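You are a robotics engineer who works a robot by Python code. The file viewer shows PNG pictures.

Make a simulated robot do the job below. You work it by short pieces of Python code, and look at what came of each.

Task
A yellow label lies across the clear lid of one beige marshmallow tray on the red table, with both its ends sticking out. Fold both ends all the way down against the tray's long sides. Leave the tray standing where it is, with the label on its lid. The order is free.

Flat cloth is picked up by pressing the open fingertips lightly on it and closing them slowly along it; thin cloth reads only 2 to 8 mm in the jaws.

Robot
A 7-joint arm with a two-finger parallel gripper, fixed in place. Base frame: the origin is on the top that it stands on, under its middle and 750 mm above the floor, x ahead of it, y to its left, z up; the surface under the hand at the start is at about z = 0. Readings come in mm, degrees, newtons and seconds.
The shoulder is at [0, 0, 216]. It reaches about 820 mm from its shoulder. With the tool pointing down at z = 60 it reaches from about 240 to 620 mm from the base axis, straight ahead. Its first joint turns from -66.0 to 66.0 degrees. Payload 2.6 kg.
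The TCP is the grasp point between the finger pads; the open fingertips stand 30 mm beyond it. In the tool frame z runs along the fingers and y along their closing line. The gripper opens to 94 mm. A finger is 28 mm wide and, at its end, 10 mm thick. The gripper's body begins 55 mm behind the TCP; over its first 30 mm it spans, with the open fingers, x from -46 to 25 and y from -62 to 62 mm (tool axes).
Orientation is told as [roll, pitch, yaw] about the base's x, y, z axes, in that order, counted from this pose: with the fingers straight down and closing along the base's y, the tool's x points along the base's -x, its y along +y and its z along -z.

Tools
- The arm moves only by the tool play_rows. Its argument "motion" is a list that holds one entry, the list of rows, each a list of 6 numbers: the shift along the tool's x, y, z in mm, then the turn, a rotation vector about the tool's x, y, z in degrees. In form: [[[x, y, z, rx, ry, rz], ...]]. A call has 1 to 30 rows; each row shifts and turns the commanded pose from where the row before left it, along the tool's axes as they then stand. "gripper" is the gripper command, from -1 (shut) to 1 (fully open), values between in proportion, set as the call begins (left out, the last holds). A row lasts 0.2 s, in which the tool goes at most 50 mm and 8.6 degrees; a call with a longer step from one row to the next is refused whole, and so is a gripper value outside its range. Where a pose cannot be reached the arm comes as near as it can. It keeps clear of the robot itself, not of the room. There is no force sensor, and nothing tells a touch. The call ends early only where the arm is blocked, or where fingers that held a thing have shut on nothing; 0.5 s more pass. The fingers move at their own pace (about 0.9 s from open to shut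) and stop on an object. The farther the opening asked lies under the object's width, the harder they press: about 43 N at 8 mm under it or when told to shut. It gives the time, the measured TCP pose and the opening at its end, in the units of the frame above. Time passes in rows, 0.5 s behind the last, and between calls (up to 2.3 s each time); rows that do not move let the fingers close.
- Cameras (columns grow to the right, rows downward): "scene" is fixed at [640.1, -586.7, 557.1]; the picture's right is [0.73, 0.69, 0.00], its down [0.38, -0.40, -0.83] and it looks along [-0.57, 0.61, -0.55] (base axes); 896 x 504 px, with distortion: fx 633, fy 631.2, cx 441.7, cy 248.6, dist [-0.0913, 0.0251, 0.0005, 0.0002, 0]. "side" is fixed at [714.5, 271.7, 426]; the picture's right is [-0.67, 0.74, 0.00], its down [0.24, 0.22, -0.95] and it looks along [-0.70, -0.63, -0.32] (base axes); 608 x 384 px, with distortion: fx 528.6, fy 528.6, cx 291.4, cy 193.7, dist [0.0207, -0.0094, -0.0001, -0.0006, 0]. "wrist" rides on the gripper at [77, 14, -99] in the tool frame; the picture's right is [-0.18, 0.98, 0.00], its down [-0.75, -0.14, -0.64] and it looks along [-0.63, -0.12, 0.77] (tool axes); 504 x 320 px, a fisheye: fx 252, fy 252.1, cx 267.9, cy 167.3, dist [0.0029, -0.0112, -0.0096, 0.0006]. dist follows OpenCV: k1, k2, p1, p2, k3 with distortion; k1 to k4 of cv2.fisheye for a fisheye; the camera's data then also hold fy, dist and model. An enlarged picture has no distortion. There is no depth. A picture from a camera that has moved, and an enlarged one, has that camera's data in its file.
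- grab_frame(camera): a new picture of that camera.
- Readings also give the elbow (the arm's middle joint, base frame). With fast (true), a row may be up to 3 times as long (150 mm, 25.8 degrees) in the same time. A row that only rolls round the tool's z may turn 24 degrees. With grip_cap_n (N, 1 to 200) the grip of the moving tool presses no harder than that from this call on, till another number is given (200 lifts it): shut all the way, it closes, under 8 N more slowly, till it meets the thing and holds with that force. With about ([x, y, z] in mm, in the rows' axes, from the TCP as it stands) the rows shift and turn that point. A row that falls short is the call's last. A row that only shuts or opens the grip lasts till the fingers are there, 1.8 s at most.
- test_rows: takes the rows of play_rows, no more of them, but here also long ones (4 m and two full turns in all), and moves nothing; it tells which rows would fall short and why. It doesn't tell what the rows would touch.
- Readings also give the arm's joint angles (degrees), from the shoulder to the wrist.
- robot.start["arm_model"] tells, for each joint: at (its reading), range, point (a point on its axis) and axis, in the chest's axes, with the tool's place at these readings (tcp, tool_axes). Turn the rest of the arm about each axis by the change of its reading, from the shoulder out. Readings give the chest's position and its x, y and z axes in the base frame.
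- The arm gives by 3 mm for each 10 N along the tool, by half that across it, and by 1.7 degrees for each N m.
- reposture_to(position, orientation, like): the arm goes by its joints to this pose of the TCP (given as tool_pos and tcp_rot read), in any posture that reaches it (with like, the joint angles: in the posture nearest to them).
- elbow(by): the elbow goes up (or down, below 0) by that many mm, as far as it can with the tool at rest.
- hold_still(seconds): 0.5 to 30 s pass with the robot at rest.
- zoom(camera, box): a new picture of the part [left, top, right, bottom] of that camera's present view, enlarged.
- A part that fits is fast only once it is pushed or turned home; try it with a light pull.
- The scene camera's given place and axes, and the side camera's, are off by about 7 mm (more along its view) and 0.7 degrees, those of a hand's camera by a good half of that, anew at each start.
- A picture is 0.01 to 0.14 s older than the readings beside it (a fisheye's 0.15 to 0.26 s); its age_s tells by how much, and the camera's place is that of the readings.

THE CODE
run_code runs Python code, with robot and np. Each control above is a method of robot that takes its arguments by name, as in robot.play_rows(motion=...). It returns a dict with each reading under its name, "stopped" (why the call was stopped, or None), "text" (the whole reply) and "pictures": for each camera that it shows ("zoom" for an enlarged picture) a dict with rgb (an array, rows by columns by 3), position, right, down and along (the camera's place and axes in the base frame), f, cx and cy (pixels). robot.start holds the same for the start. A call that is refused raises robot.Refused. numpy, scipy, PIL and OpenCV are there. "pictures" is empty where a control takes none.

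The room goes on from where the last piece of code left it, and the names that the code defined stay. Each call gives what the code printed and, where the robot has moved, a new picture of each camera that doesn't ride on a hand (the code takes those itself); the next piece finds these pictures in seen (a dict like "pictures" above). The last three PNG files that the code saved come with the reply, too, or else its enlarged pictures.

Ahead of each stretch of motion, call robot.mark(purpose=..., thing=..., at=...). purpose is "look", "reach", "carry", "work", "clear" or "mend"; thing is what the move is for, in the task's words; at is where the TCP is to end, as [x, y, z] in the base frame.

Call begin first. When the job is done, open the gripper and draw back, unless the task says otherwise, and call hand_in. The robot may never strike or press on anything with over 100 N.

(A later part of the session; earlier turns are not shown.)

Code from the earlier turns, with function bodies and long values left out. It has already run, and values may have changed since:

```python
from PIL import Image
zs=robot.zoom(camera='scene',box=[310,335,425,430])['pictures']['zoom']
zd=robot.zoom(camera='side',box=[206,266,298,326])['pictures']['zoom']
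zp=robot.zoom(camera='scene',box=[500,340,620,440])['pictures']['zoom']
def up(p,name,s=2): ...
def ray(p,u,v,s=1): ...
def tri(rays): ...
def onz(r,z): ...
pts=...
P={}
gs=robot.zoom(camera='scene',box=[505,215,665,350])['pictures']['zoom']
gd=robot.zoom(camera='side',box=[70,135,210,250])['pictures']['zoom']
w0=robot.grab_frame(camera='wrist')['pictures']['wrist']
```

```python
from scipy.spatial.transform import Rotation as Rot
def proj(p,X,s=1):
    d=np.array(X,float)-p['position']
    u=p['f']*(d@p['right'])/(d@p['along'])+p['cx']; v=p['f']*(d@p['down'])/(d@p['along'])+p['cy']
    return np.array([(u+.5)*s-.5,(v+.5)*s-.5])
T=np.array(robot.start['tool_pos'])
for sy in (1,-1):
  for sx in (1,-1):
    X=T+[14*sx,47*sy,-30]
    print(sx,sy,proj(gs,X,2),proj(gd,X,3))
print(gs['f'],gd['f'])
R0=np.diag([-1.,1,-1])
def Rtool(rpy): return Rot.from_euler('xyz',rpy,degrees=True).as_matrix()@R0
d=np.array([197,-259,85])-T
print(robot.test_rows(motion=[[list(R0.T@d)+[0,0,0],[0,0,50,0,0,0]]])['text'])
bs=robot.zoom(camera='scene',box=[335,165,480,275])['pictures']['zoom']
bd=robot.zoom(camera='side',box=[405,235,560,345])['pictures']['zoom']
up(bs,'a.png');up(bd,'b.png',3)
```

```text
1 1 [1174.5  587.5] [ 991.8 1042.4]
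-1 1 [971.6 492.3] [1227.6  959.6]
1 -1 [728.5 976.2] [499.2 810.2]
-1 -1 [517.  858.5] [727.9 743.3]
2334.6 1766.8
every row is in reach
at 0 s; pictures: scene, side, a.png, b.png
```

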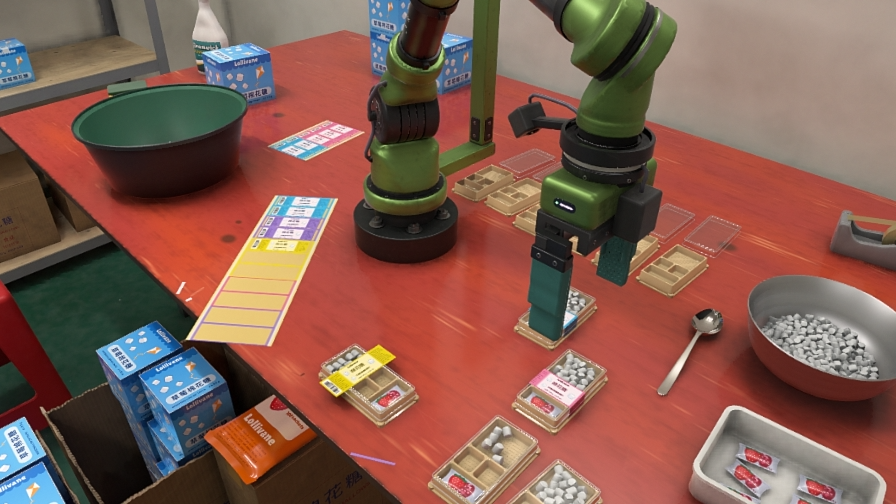

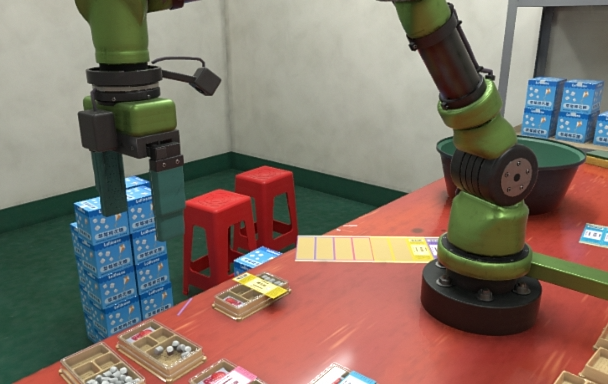

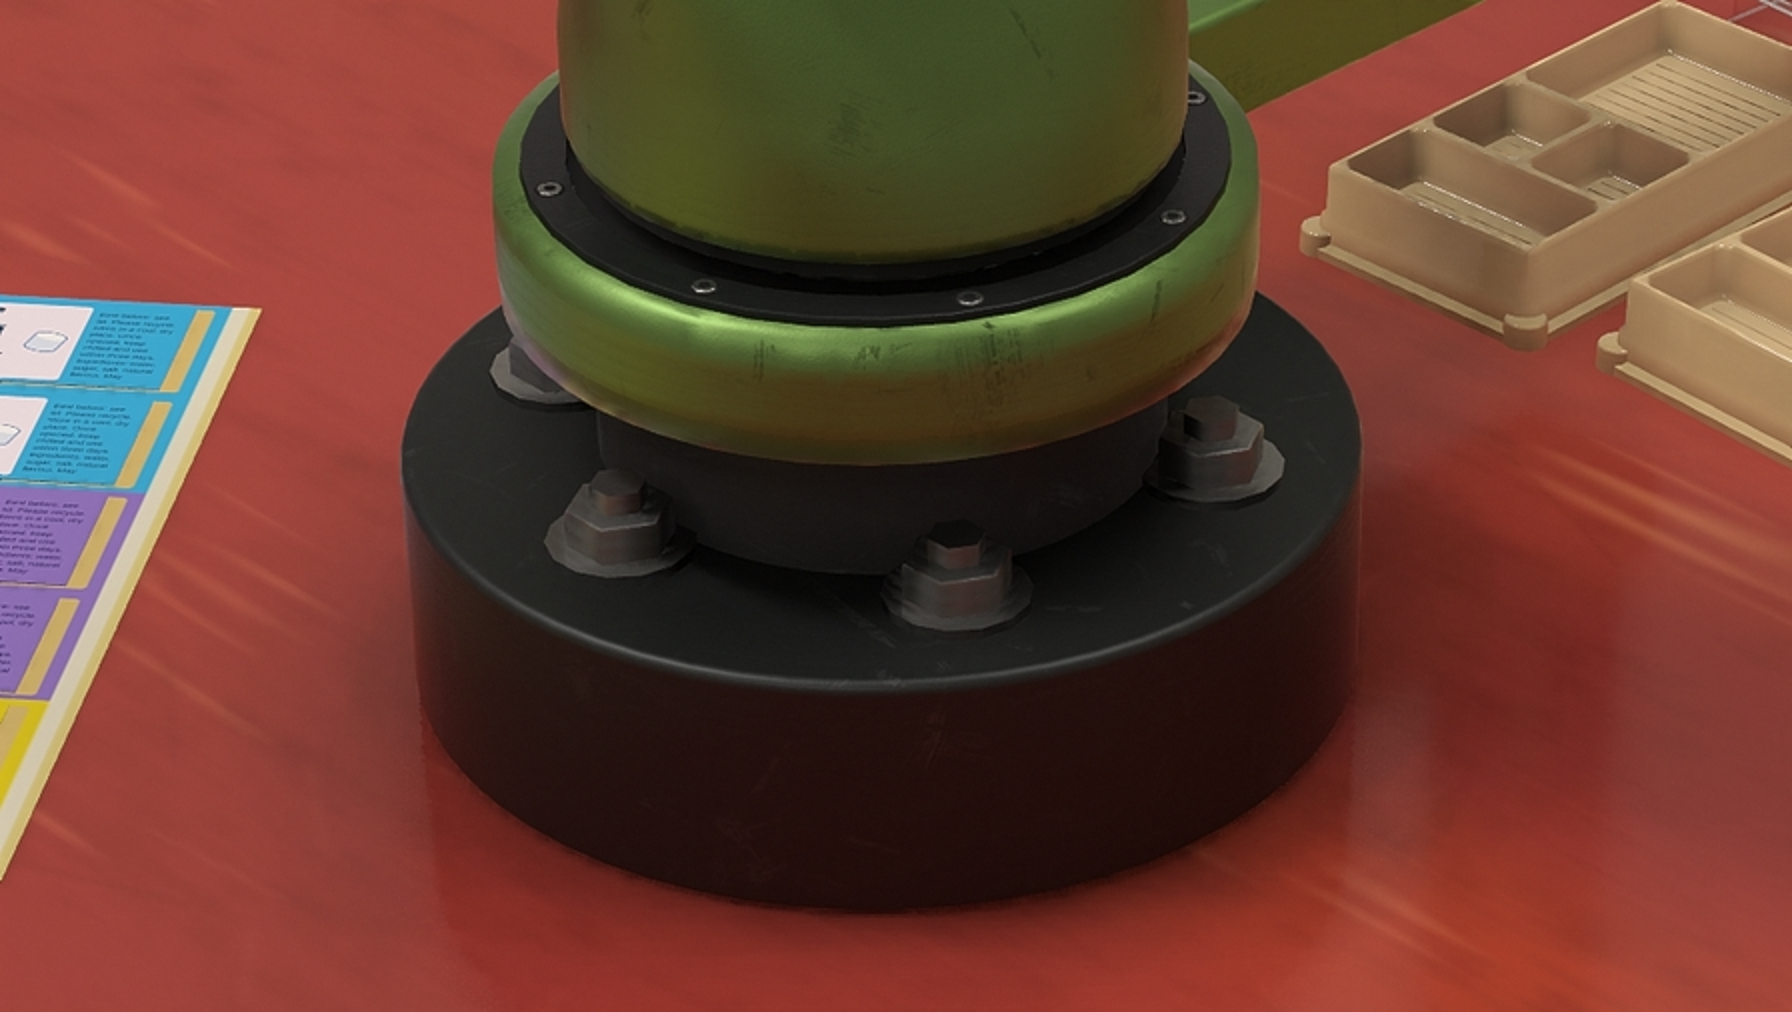

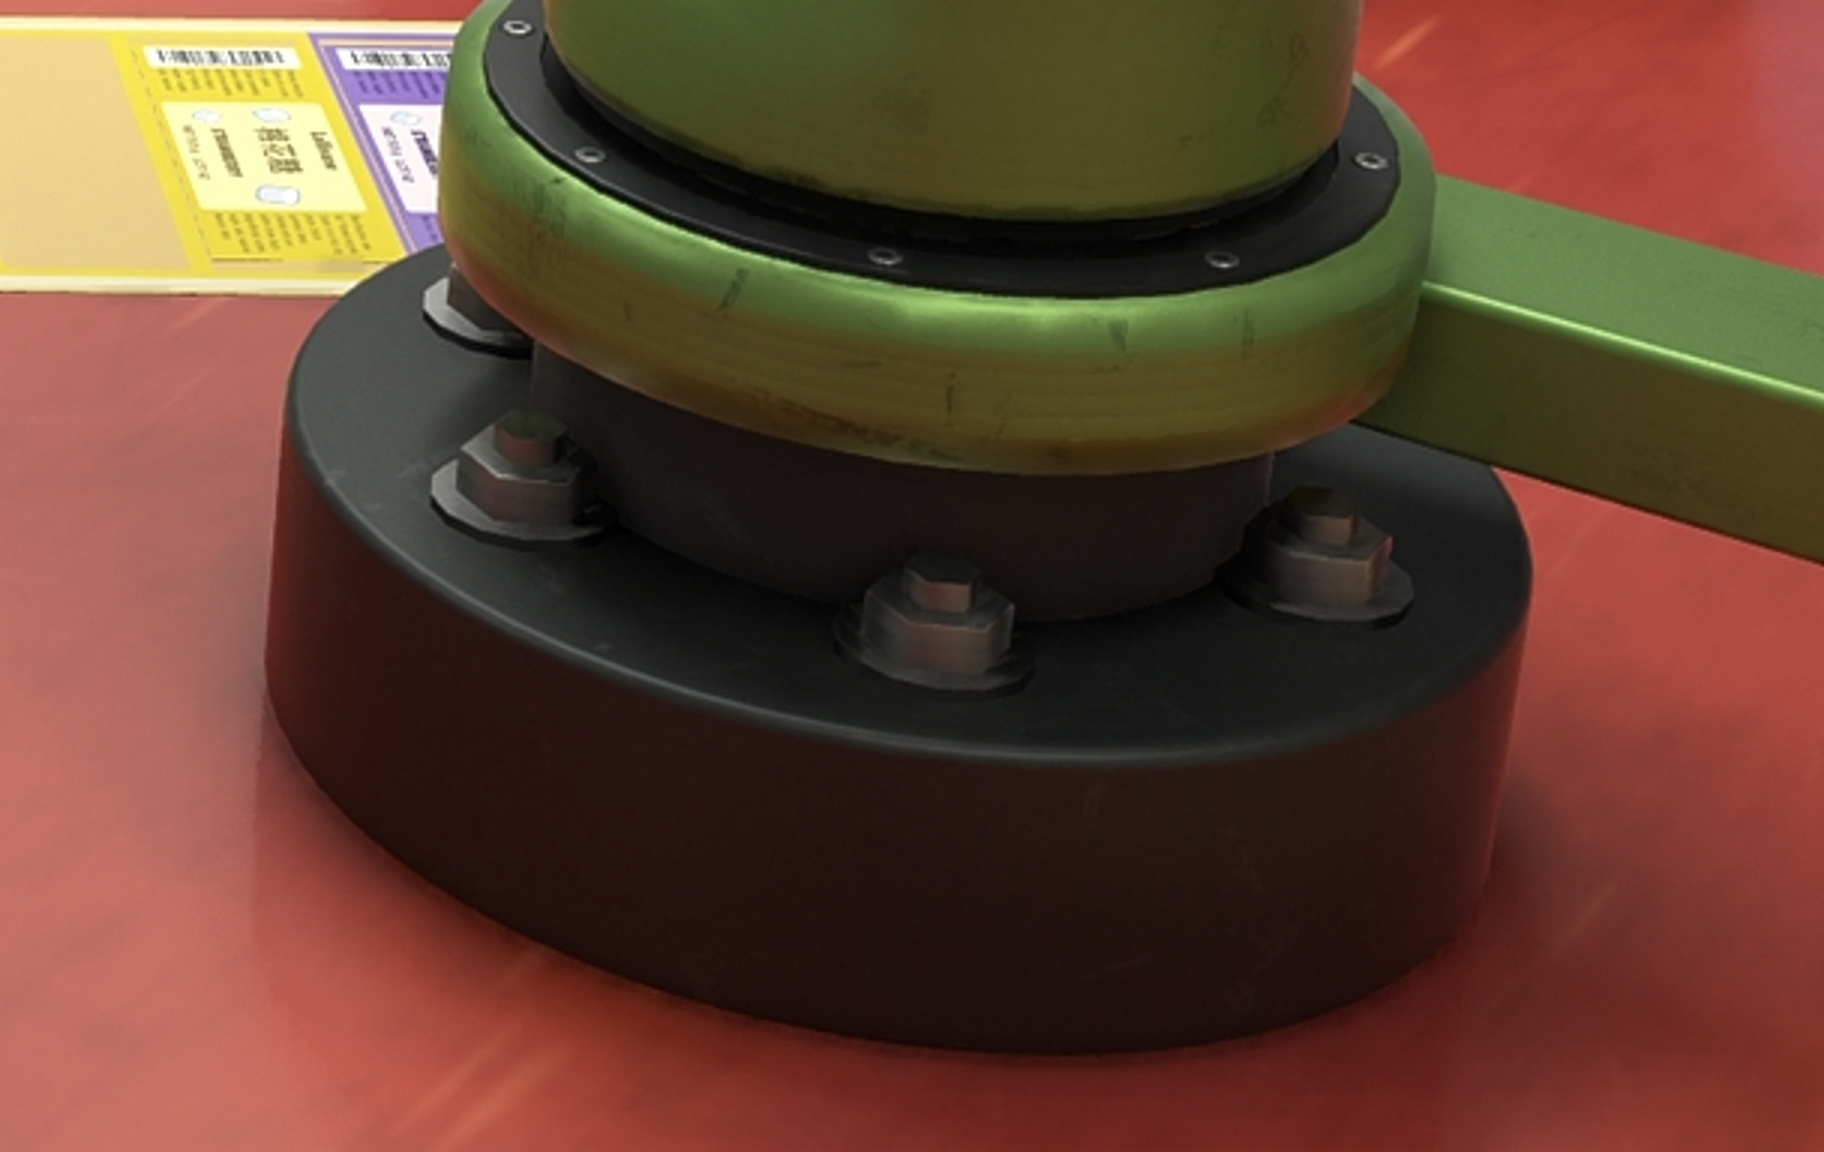

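```python
from scipy.optimize import least_squares
def corr(p,c):
    R=Rot.from_rotvec(np.radians(c[3:6])).as_matrix()
    q=dict(p);q['position']=np.array(p['position'])+c[:3]
    for k in('right','down','along'):q[k]=R@np.array(p[k])
    return q
pairs=[(zs,a,zd,b) for k,(a,b) in pts.items() if k[0] in 'LW']
pairs+=[(bs,(955,533),bd,(530,424))]
known=[(0,gs,(1163,536),2,T,1,47),(0,gs,(973,445),2,T,-1,47),(1,gd,(575,823),3,T,1,-47),(1,gd,(792,757),3,T,-1,-47)]
circ=[(0,bs,p,2) for p in[(880,911),(600,862),(1200,840),(450,762),(1320,745)]]+[(1,bd,p,3) for p in [(1060,1053),(700,1000),(400,855),(1400,987),(300,760)]]
for a in [(955,533),(1211,410),(617,482)]:
  for b in [(530,424),(940,570)]:
    print(a,b,tri([ray(bs,*a,2),ray(bd,*b,3)]))
pairs[-1]=(bs,(1211,410),bd,(940,570))
pairs+=[(bs,(955,533),bd,(530,424))]
def res(x):
    cs=[x[:6],x[6:12]];r=[]
    for c in cs: r+=list(c[:3]/5)+list(c[3:]/0.5)
    for p,a,q,b in pairs:
        o1,d1=ray(corr(p,cs[0]),*a,2);o2,d2=ray(corr(q,cs[1]),*b,3)
        n=np.cross(d1,d2);r.append((o1-o2)@n/np.linalg.norm(n)/0.5)
    for i,p,uv,s,Tt,sx,yy in known:
        o,d=ray(corr(p,cs[i]),*uv,s);X=Tt+[sx*x[13],yy,-30]
        r+=list(np.cross(X-o,d)/0.8)
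    for i,p,uv,s in circ:
        X=onz(ray(corr(p,cs[i]),*uv,s),0);r.append((np.hypot(*X[:2])-x[12])/1.0)
    return np.array(r)
sol=least_squares(res,np.r_[np.zeros(12),78,13.5]);print(sol.x,sol.cost);print(sol.fun)
cs=[sol.x[:6],sol.x[6:12]]
for k,(a,b) in pts.items():
    x,e=tri([ray(corr(zs,cs[0]),*a,2),ray(corr(zd,cs[1]),*b,3)]);P[k]=x
    print(k,x,np.array(e))
```

```text
(955, 533) (530, 424) (array([ 51. , -22.1,  65.2]), [np.float64(0.5176014806563176), np.float64(0.5176014806564011)])
(955, 533) (940, 570) (array([ 6.6, 18.9, 34.4]), [np.float64(4.378572416327174), np.float64(4.3785724163272315)])
(1211, 410) (530, 424) (array([91.8, -2.4, 91.9]), [np.float64(4.513463366864873), np.float64(4.513463366864893)])
(1211, 410) (940, 570) (array([53. , 37.1, 64.9]), [np.float64(0.2192950884914858), np.float64(0.21929508849158702)])
(617, 482) (530, 424) (array([ -5.5, -42.7,  47.7]), [np.float64(12.34432190640813), np.float64(12.344321906408084)])
(617, 482) (940, 570) (array([-58.4,   0.1,  12.7]), [np.float64(7.957718607871428), np.float64(7.957718607871331)])
[ 7.9 -3.3 -0.2  0.  -0.5  0.8  3.3 -2.7 -2.1 -0.6 -0.4  0.  84.6 13.4] 7.955174360456679
[ 1.6 -0.7 -0.   0.  -1.   1.7  0.7 -0.5 -0.4 -1.3 -0.8  0.1 -0.3 -0.7
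  0.4  0.4  1.5 -0.3  0.4 -0.6  0.2 -0.5 -0.1  0.1  0.2 -0.2  0.   0.1
  0.   0.  -0.1  0.   0.1 -0.2  0.5 -0.4  0.4 -0.3 -0.1 -0.3 -0.1 -0.6
  0.5  0.5]
L-y-x [ 187.6 -314.    22.1] [0.1 0.1]
L-y+x [ 219.5 -314.    22.3] [0.2 0.2]
L+y-x [ 187.5 -222.1   21.8] [0.1 0.1]
L+y+x [ 219.1 -222.1   21.6] [0.1 0.1]
W-y-x [ 189.8 -287.3   22.8] [0.4 0.4]
W-y+x [ 218.  -287.3   22.1] [0.1 0.1]
W+y-x [ 188.9 -242.3   21.7] [0.1 0.1]
W+y+x [ 217.5 -242.2   21.6] [0.1 0.1]
lid++ [ 272.1 -241.3   20.7] [0.1 0.1]
lid+- [ 272.4 -294.7   21.1] [0. 0.]
lid-- [ 165.6 -294.9   21.2] [0.2 0.2]
lid-+ [ 165.1 -241.4   21.1] [0.2 0.2]
foot++ [ 273.2 -240.6    6.5] [0. 0.]
foot+- [ 273.5 -295.6    6.9] [0.3 0.3]
at 0 s; pictures: none, as the robot has not moved
```

```python
cmd_p=T.copy().astype(float); cmd_R=Rtool([0,0,0.1])
def rows_for(path,Rs=None):
    global cmd_p,cmd_R
    p=cmd_p.copy();R=cmd_R.copy();rows=[]
    for i,q in enumerate(path):
        Rn=R if Rs is None else Rs[i]
        rows.append([float(a) for a in np.r_[R.T@(np.array(q)-p),np.degrees(Rot.from_matrix(R.T@Rn).as_rotvec())]])
        p=np.array(q,float);R=Rn
    return rows,p,R
def go(path,Rs=None,**kw):
    global cmd_p,cmd_R
    rows,p,R=rows_for(path,Rs)
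    r=robot.play_rows(motion=[rows],**kw);cmd_p,cmd_R=p,R
    print(r['text']);return r
goal=np.array([203.4,-268,72.])
n=12;t=np.arange(1,n+1)/n;s=t*t*(3-2*t)
c=np.array([225,-262,175.])
path=[(1-a)**2*T+2*a*(1-a)*c+a*a*goal for a in s]
Rs=[Rtool([0,0,0.1*(1-a)]) for a in s]
rows,_,_=rows_for(path,Rs);print(np.linalg.norm(np.array(rows)[:,:3],axis=1))
tr=robot.test_rows(motion=[rows]);print(tr['text'])
if 'every row is in reach' in tr['text']:
    robot.mark(purpose='reach',thing='yellow label on the marshmallow tray',at=list(map(float,goal)))
    r1=go(path,Rs,gripper=2*66/94-1)
    hs=robot.zoom(camera='scene',box=[295,305,430,430])['pictures']['zoom']
    hd=robot.zoom(camera='side',box=[200,245,310,326])['pictures']['zoom']
    w1=robot.grab_frame(camera='wrist')['pictures']['wrist']
    up(hs,'a.png');up(hd,'b.png',3);up(w1,'c.png',3)
```

```text
[ 9.1 24.5 35.  40.6 41.7 39.5 35.  29.6 23.8 17.9 11.6  4.2]
every row is in reach
time_s: 2.9
tool_pos: [202.8, -267.0, 73.0]
tcp_rot: [0.0, 0.0, 0.1]
width: 66.1
joint angles: [45.6, 18.6, -8.0, 124.1, -7.1, 43.6, -67.9]
elbow: [83.0, -93.7, 498.8]
joints allow a turn about the tool's z of: [360.0, -110.0]
chest position: [-0.7, 0.6, 215.6]
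chest axes: [[1.0, 0.0, 0.0], [0.0, 1.0, 0.0], [0.0, 0.0, 1.0]]
at 3 s; pictures: scene, side, a.png, b.png, c.png
```

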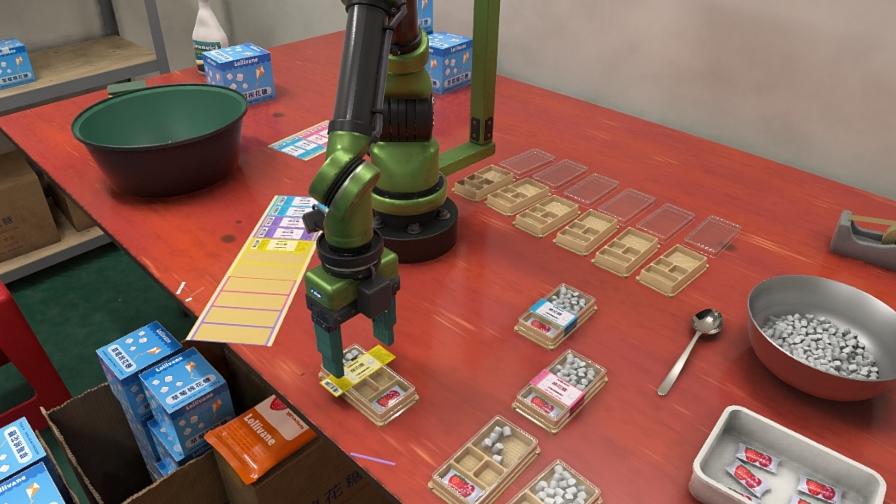

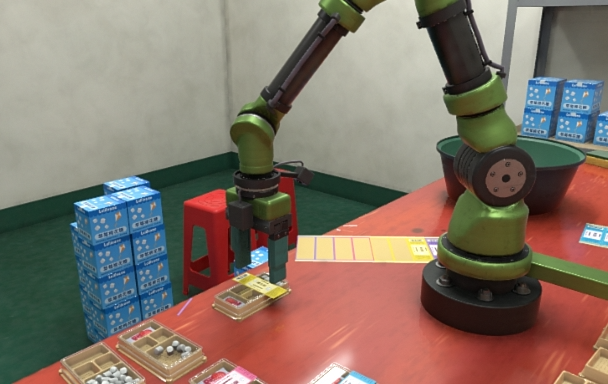

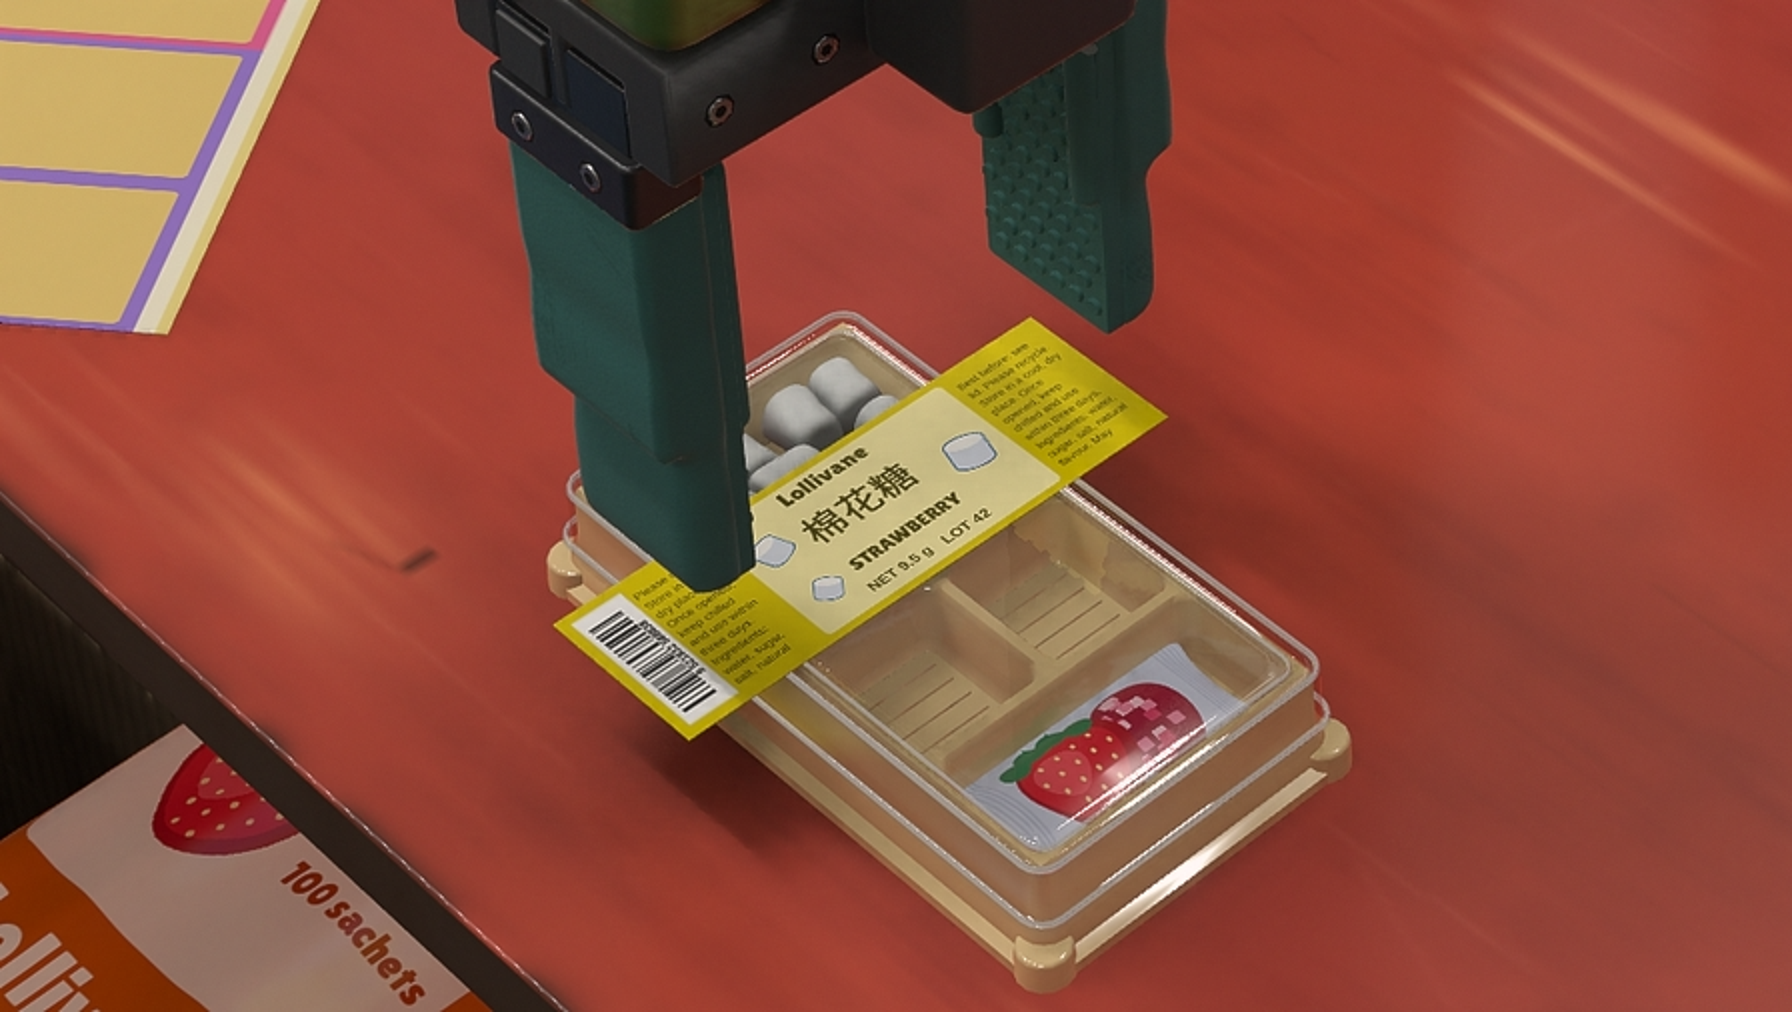

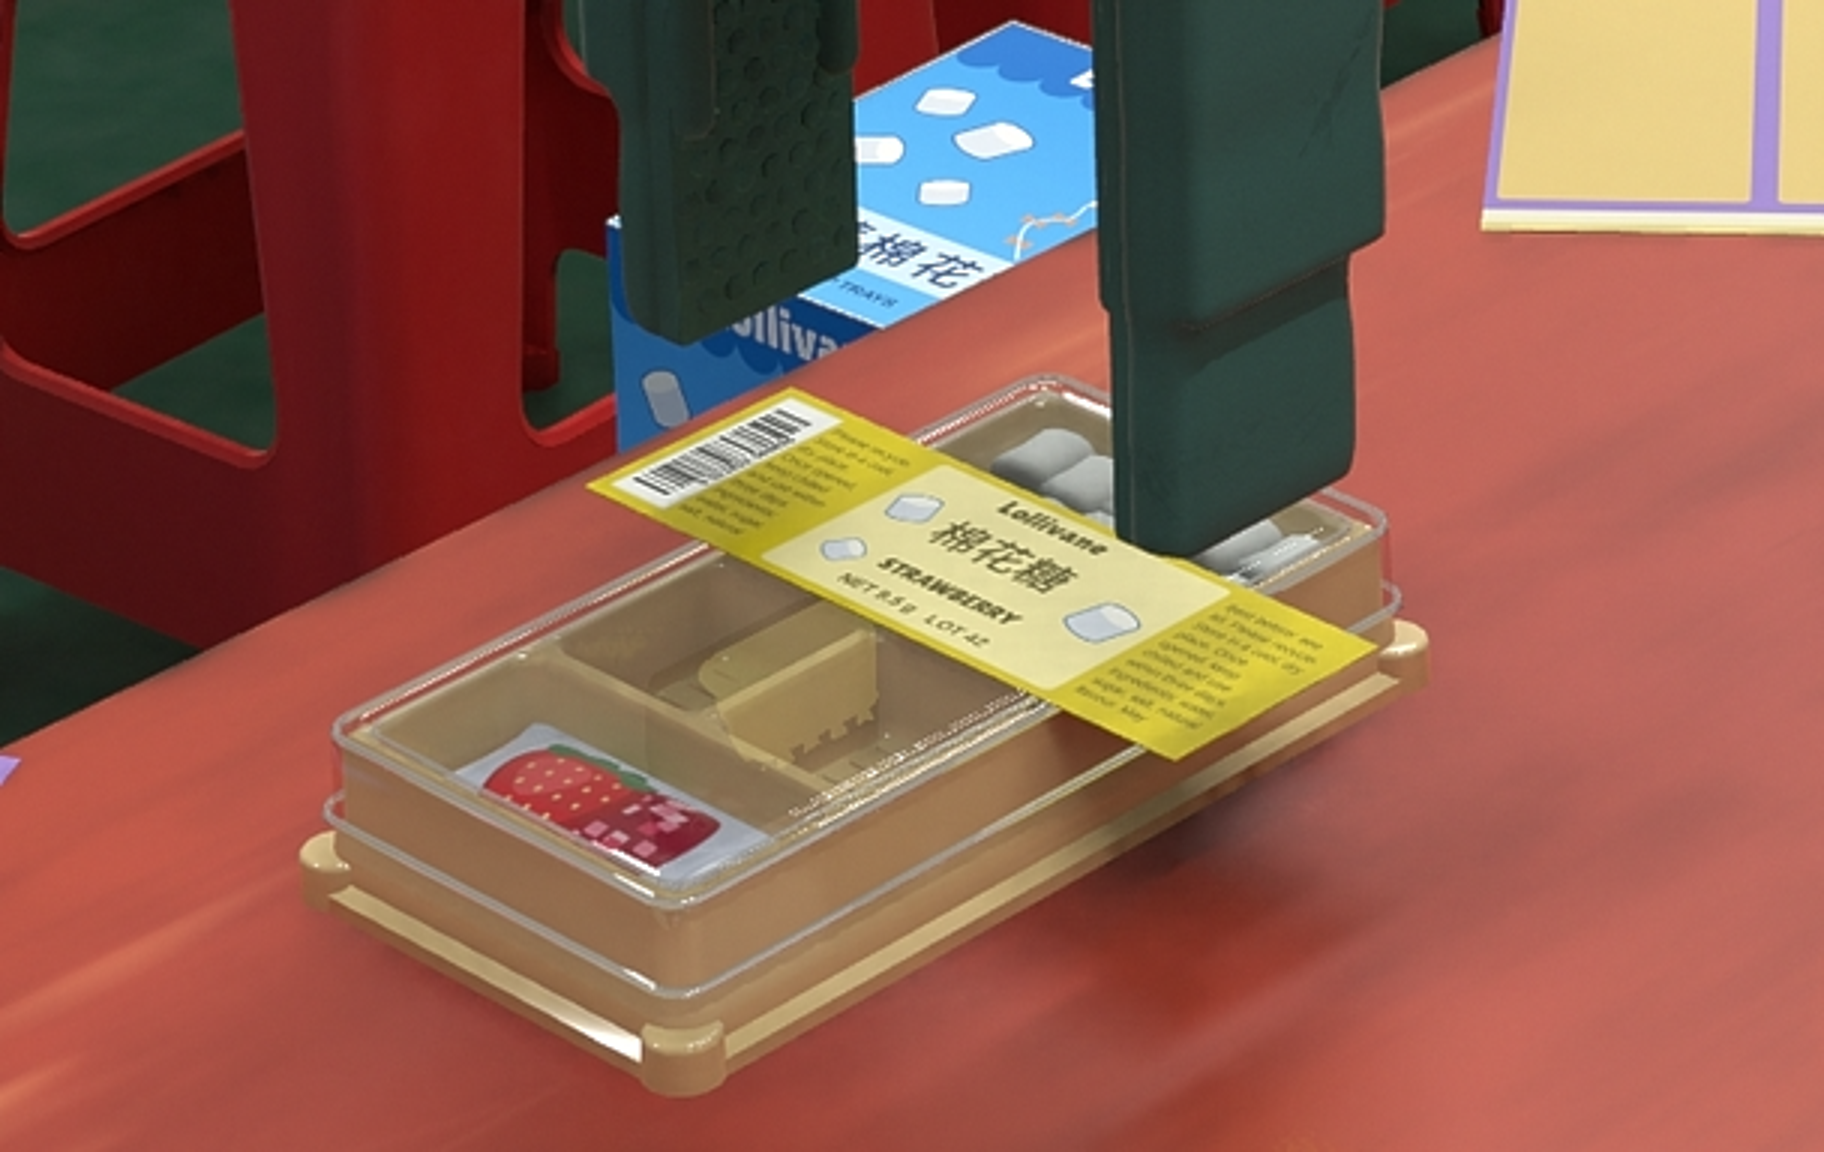

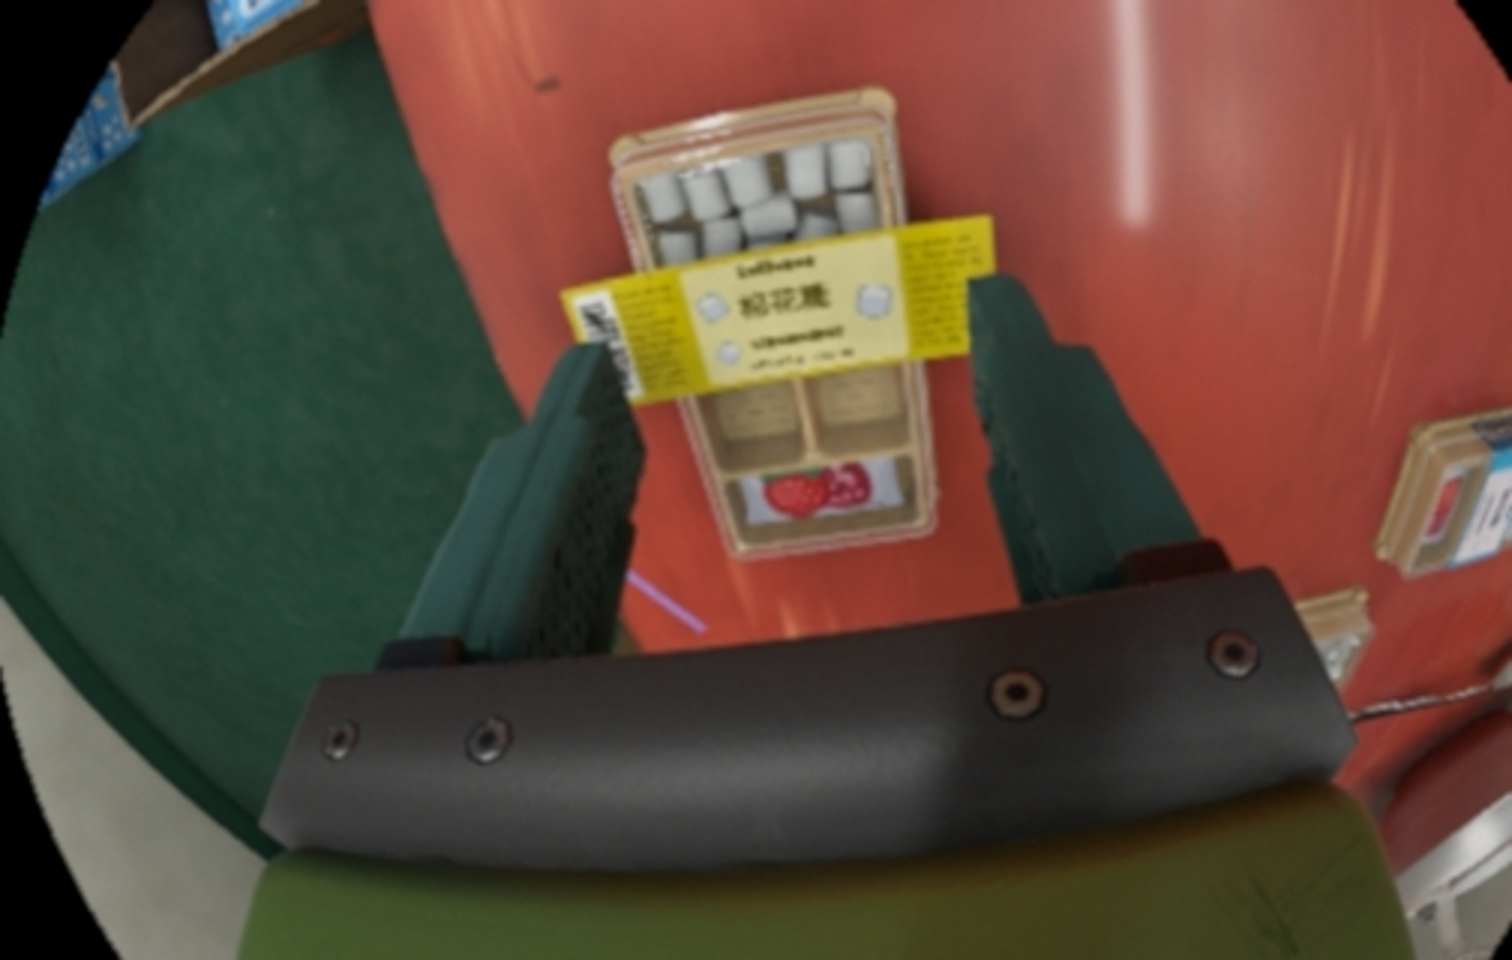

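```python
T1=np.array(r1['tool_pos'])
new=[(0,hs,(1109,334),2,T1,1,33),(0,hs,(989,248),2,T1,-1,33),(0,hs,(754,566),2,T1,1,-33),(1,hd,(682,346),3,T1,1,-33),(1,hd,(858,264),3,T1,-1,-33),(1,hd,(1116,540),3,T1,1,33)]
for i,p,uv,s,Tt,sx,yy in new: print(uv,proj(corr(p,cs[i]),Tt+[sx*13.4,yy,-30],s))
known+=new
sol=least_squares(res,sol.x);print(sol.x,sol.cost);print(sol.fun)
cs=[sol.x[:6],sol.x[6:12]]
for k,(a,b) in pts.items():
    x,e=tri([ray(corr(zs,cs[0]),*a,2),ray(corr(zd,cs[1]),*b,3)]);P[k]=x
    print(k,x,np.array(e))
for a,b in [((1109,334),(1116,540)),((754,566),(682,346))]:
    print('finger',tri([ray(corr(hs,cs[0]),*a,2),ray(corr(hd,cs[1]),*b,3)]))
for nm,a,b in [('lip+-',(1033,903),(178,695)),('lip++',(1410,618),(655,942)),('flange+-',(1078,945),(185,806)),('flange++',(1405,704),(603,1030))]:
    print(nm,tri([ray(corr(zs,cs[0]),*a,2),ray(corr(zd,cs[1]),*b,3)]))
# lid edges at the label
for nm,uv in [('-y edge',(703,570)),('+y edge',(1083,310))]: print(nm,onz(ray(corr(zs,cs[0]),*uv,2),P['lid++'][2]))
wz=robot.zoom(camera='wrist',box=[165,20,355,195])['pictures']['zoom']
print({a:b for a,b in wz.items() if a!='rgb'},wz['rgb'].shape)
up(wz,'c.png',3)
```

```text
(1109, 334) [1091.2  341.7]
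(989, 248) [973.6 256.8]
(754, 566) [741.  570.6]
(682, 346) [683.2 347.3]
(858, 264) [857.4 265.2]
(1116, 540) [1109.1  532.9]
[ 7.7 -8.1  4.1 -0.1 -0.6  0.6  3.8 -3.  -2.5 -0.7 -0.4 -0.  85.3 13.5] 12.013567929559096
[ 1.5 -1.6  0.8 -0.1 -1.2  1.3  0.8 -0.6 -0.5 -1.4 -0.8 -0.  -0.1 -0.7
  0.3  0.2  1.6 -0.4  0.4 -0.8  0.4 -0.2 -0.4 -0.   0.2 -0.5 -0.   0.3
 -0.1  0.1 -0.  -0.1  0.1  0.   0.8 -0.2 -0.8  0.9  0.2 -0.6 -0.4  0.1
  0.4 -0.4  0.2  0.2 -0.2  0.2  0.1  0.9 -0.4 -0.7  0.9  0.1  0.4  0.1
 -0.4 -0.3 -0.1 -0.8  0.1  0.1]
L-y-x [ 186.  -315.8   21. ] [0. 0.]
L-y+x [ 218.  -315.9   21.1] [0.2 0.2]
L+y-x [ 186.3 -223.5   20.8] [0.1 0.1]
L+y+x [ 218.1 -223.5   20.6] [0. 0.]
W-y-x [ 188.4 -289.    21.8] [0.4 0.4]
W-y+x [ 216.7 -289.    21. ] [0.1 0.1]
W+y-x [ 187.7 -243.7   20.7] [0.1 0.1]
W+y+x [ 216.3 -243.7   20.5] [0.2 0.2]
lid++ [ 271.2 -242.9   19.6] [0. 0.]
lid+- [ 271.2 -296.6   20. ] [0. 0.]
lid-- [ 164.  -296.6   20.1] [0.1 0.1]
lid-+ [ 163.8 -242.8   20.1] [0.2 0.2]
foot++ [ 272.3 -242.2    5.4] [0.2 0.2]
foot+- [ 272.3 -297.5    5.7] [0.2 0.2]
finger (array([ 216.4, -232.9,   42.8]), [np.float64(0.08586052329586256), np.float64(0.08586052329593351)])
finger (array([ 216.1, -300.5,   43.1]), [np.float64(0.05501761640401385), np.float64(0.055017616404046336)])
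lip+- (array([ 272.3, -297.8,   10.2]), [np.float64(0.08826888561361668), np.float64(0.08826888561367366)])
lip++ (array([ 272.4, -241.9,   10.5]), [np.float64(0.31686932169142235), np.float64(0.316869321691445)])
flange+- (array([ 275.1, -294.3,    2.9]), [np.float64(0.1315372293209399), np.float64(0.13153722932079515)])
flange++ (array([ 275.1, -245.7,    2.2]), [np.float64(0.056554179463766445), np.float64(0.056554179463679397)])
-y edge [ 217.3 -297.1   19.6]
+y edge [ 217.1 -240.8   19.6]
{'position': array([ 125.9, -252.9,  171.1]), 'right': array([ 0.2,  1. , -0. ]), 'down': array([ 0.8, -0.1,  0.6]), 'along': array([ 0.6, -0.1, -0.8]), 'f': 554.3, 'cx': 275.4, 'cy': 416.7, 'age_s': 0.233} (504, 504, 3)
at 3 s; pictures: c.png
```

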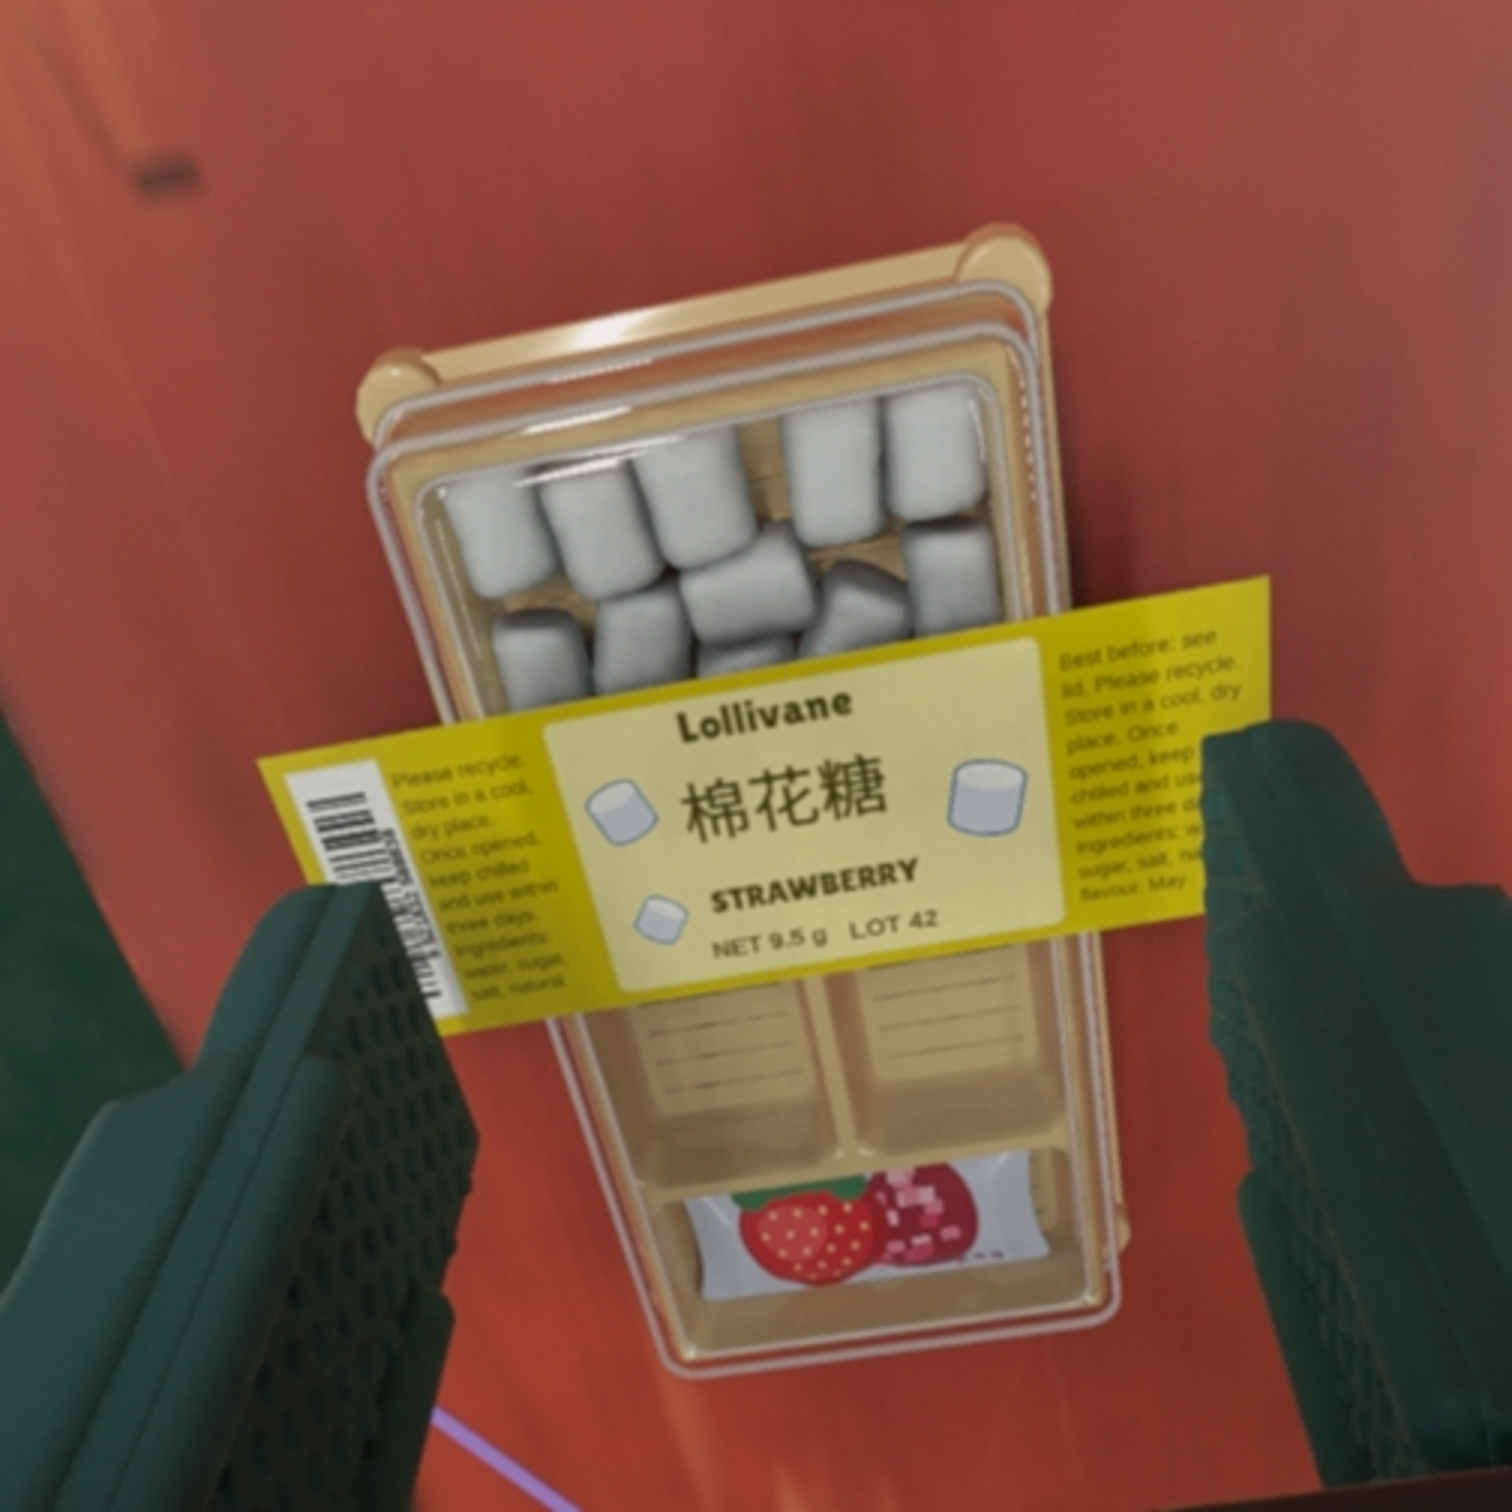

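```python
f=[onz(ray(wz,*uv,3),43) for uv in [(378,882),(1203,738),(478,1140)]]
print(f,(f[0]+f[1])/2)
l=[onz(ray(wz,*uv,3),20.9) for uv in [(257,759),(1270,575),(447,724),(1050,613),(551,1017),(1080,932),(660,1345),(1112,1290)]]
for a in l:print(a)
print((l[0]+l[1])/2,(l[2]+l[3])/2,(l[4]+l[5])/2,(l[6]+l[7])/2)
# foot bottom heights
for uv,nm in [((1037,989),'foot+-')]:
    for z in (-2,-1,0): print(z,onz(ray(corr(zs,cs[0]),*uv,2),z))
```

```text
[array([ 184.3, -302.9,   43. ]), array([ 184.3, -233.6,   43. ]), array([ 211.8, -303.1,   43. ])] [ 184.3 -268.3   43. ]
[ 180.1 -318.3   20.9]
[ 180.4 -223.9   20.9]
[ 180.1 -299.5   20.9]
[ 180.2 -243.3   20.9]
[ 212.6 -299.1   20.9]
[ 212.7 -243.4   20.9]
[ 260.7 -299.5   20.9]
[ 261.7 -243.8   20.9]
[ 180.3 -271.1   20.9] [ 180.2 -271.4   20.9] [ 212.6 -271.3   20.9] [ 261.2 -271.7   20.9]
-2 [ 273.  -298.6   -2. ]
-1 [ 273.6 -299.2   -1. ]
0 [ 274.3 -299.7    0. ]
at 3 s; pictures: none, as the robot has not moved
```

```python
p0=cmd_p.copy()
dz=np.array([3,8,14,19,23,26.5,30,33,35.5,37.3,38])
lat=np.array([.3,.7,1,1,1,1,1,1,1,1,1])
path=[p0+[-1.0*a,-3.0*a,-d] for a,d in zip(lat,dz)]
robot.mark(purpose='work',thing='both ends of the yellow label',at=list(map(float,path[-1])))
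r2=go(path)
def look():
    global hs,hd,wz
    hs=robot.zoom(camera='scene',box=[305,330,425,430])['pictures']['zoom']
    hd=robot.zoom(camera='side',box=[206,262,302,326])['pictures']['zoom']
    wz=robot.zoom(camera='wrist',box=[170,35,360,215])['pictures']['zoom']
    up(hs,'a.png');up(hd,'b.png',3);up(wz,'c.png',3)
look()
```

```text
time_s: 5.3
tool_pos: [203.2, -271.6, 32.5]
tcp_rot: [0.0, 0.0, 0.1]
width: 66.1
joint angles: [47.0, 25.0, -7.0, 124.3, -3.4, 35.9, -67.6]
elbow: [104.8, -115.0, 486.2]
joints allow a turn about the tool's z of: [360.0, -120.0]
chest position: [-0.7, 0.6, 215.6]
chest axes: [[1.0, 0.0, 0.0], [0.0, 1.0, 0.0], [0.0, 0.0, 1.0]]
at 5 s; pictures: scene, side, a.png, b.png, c.png
```

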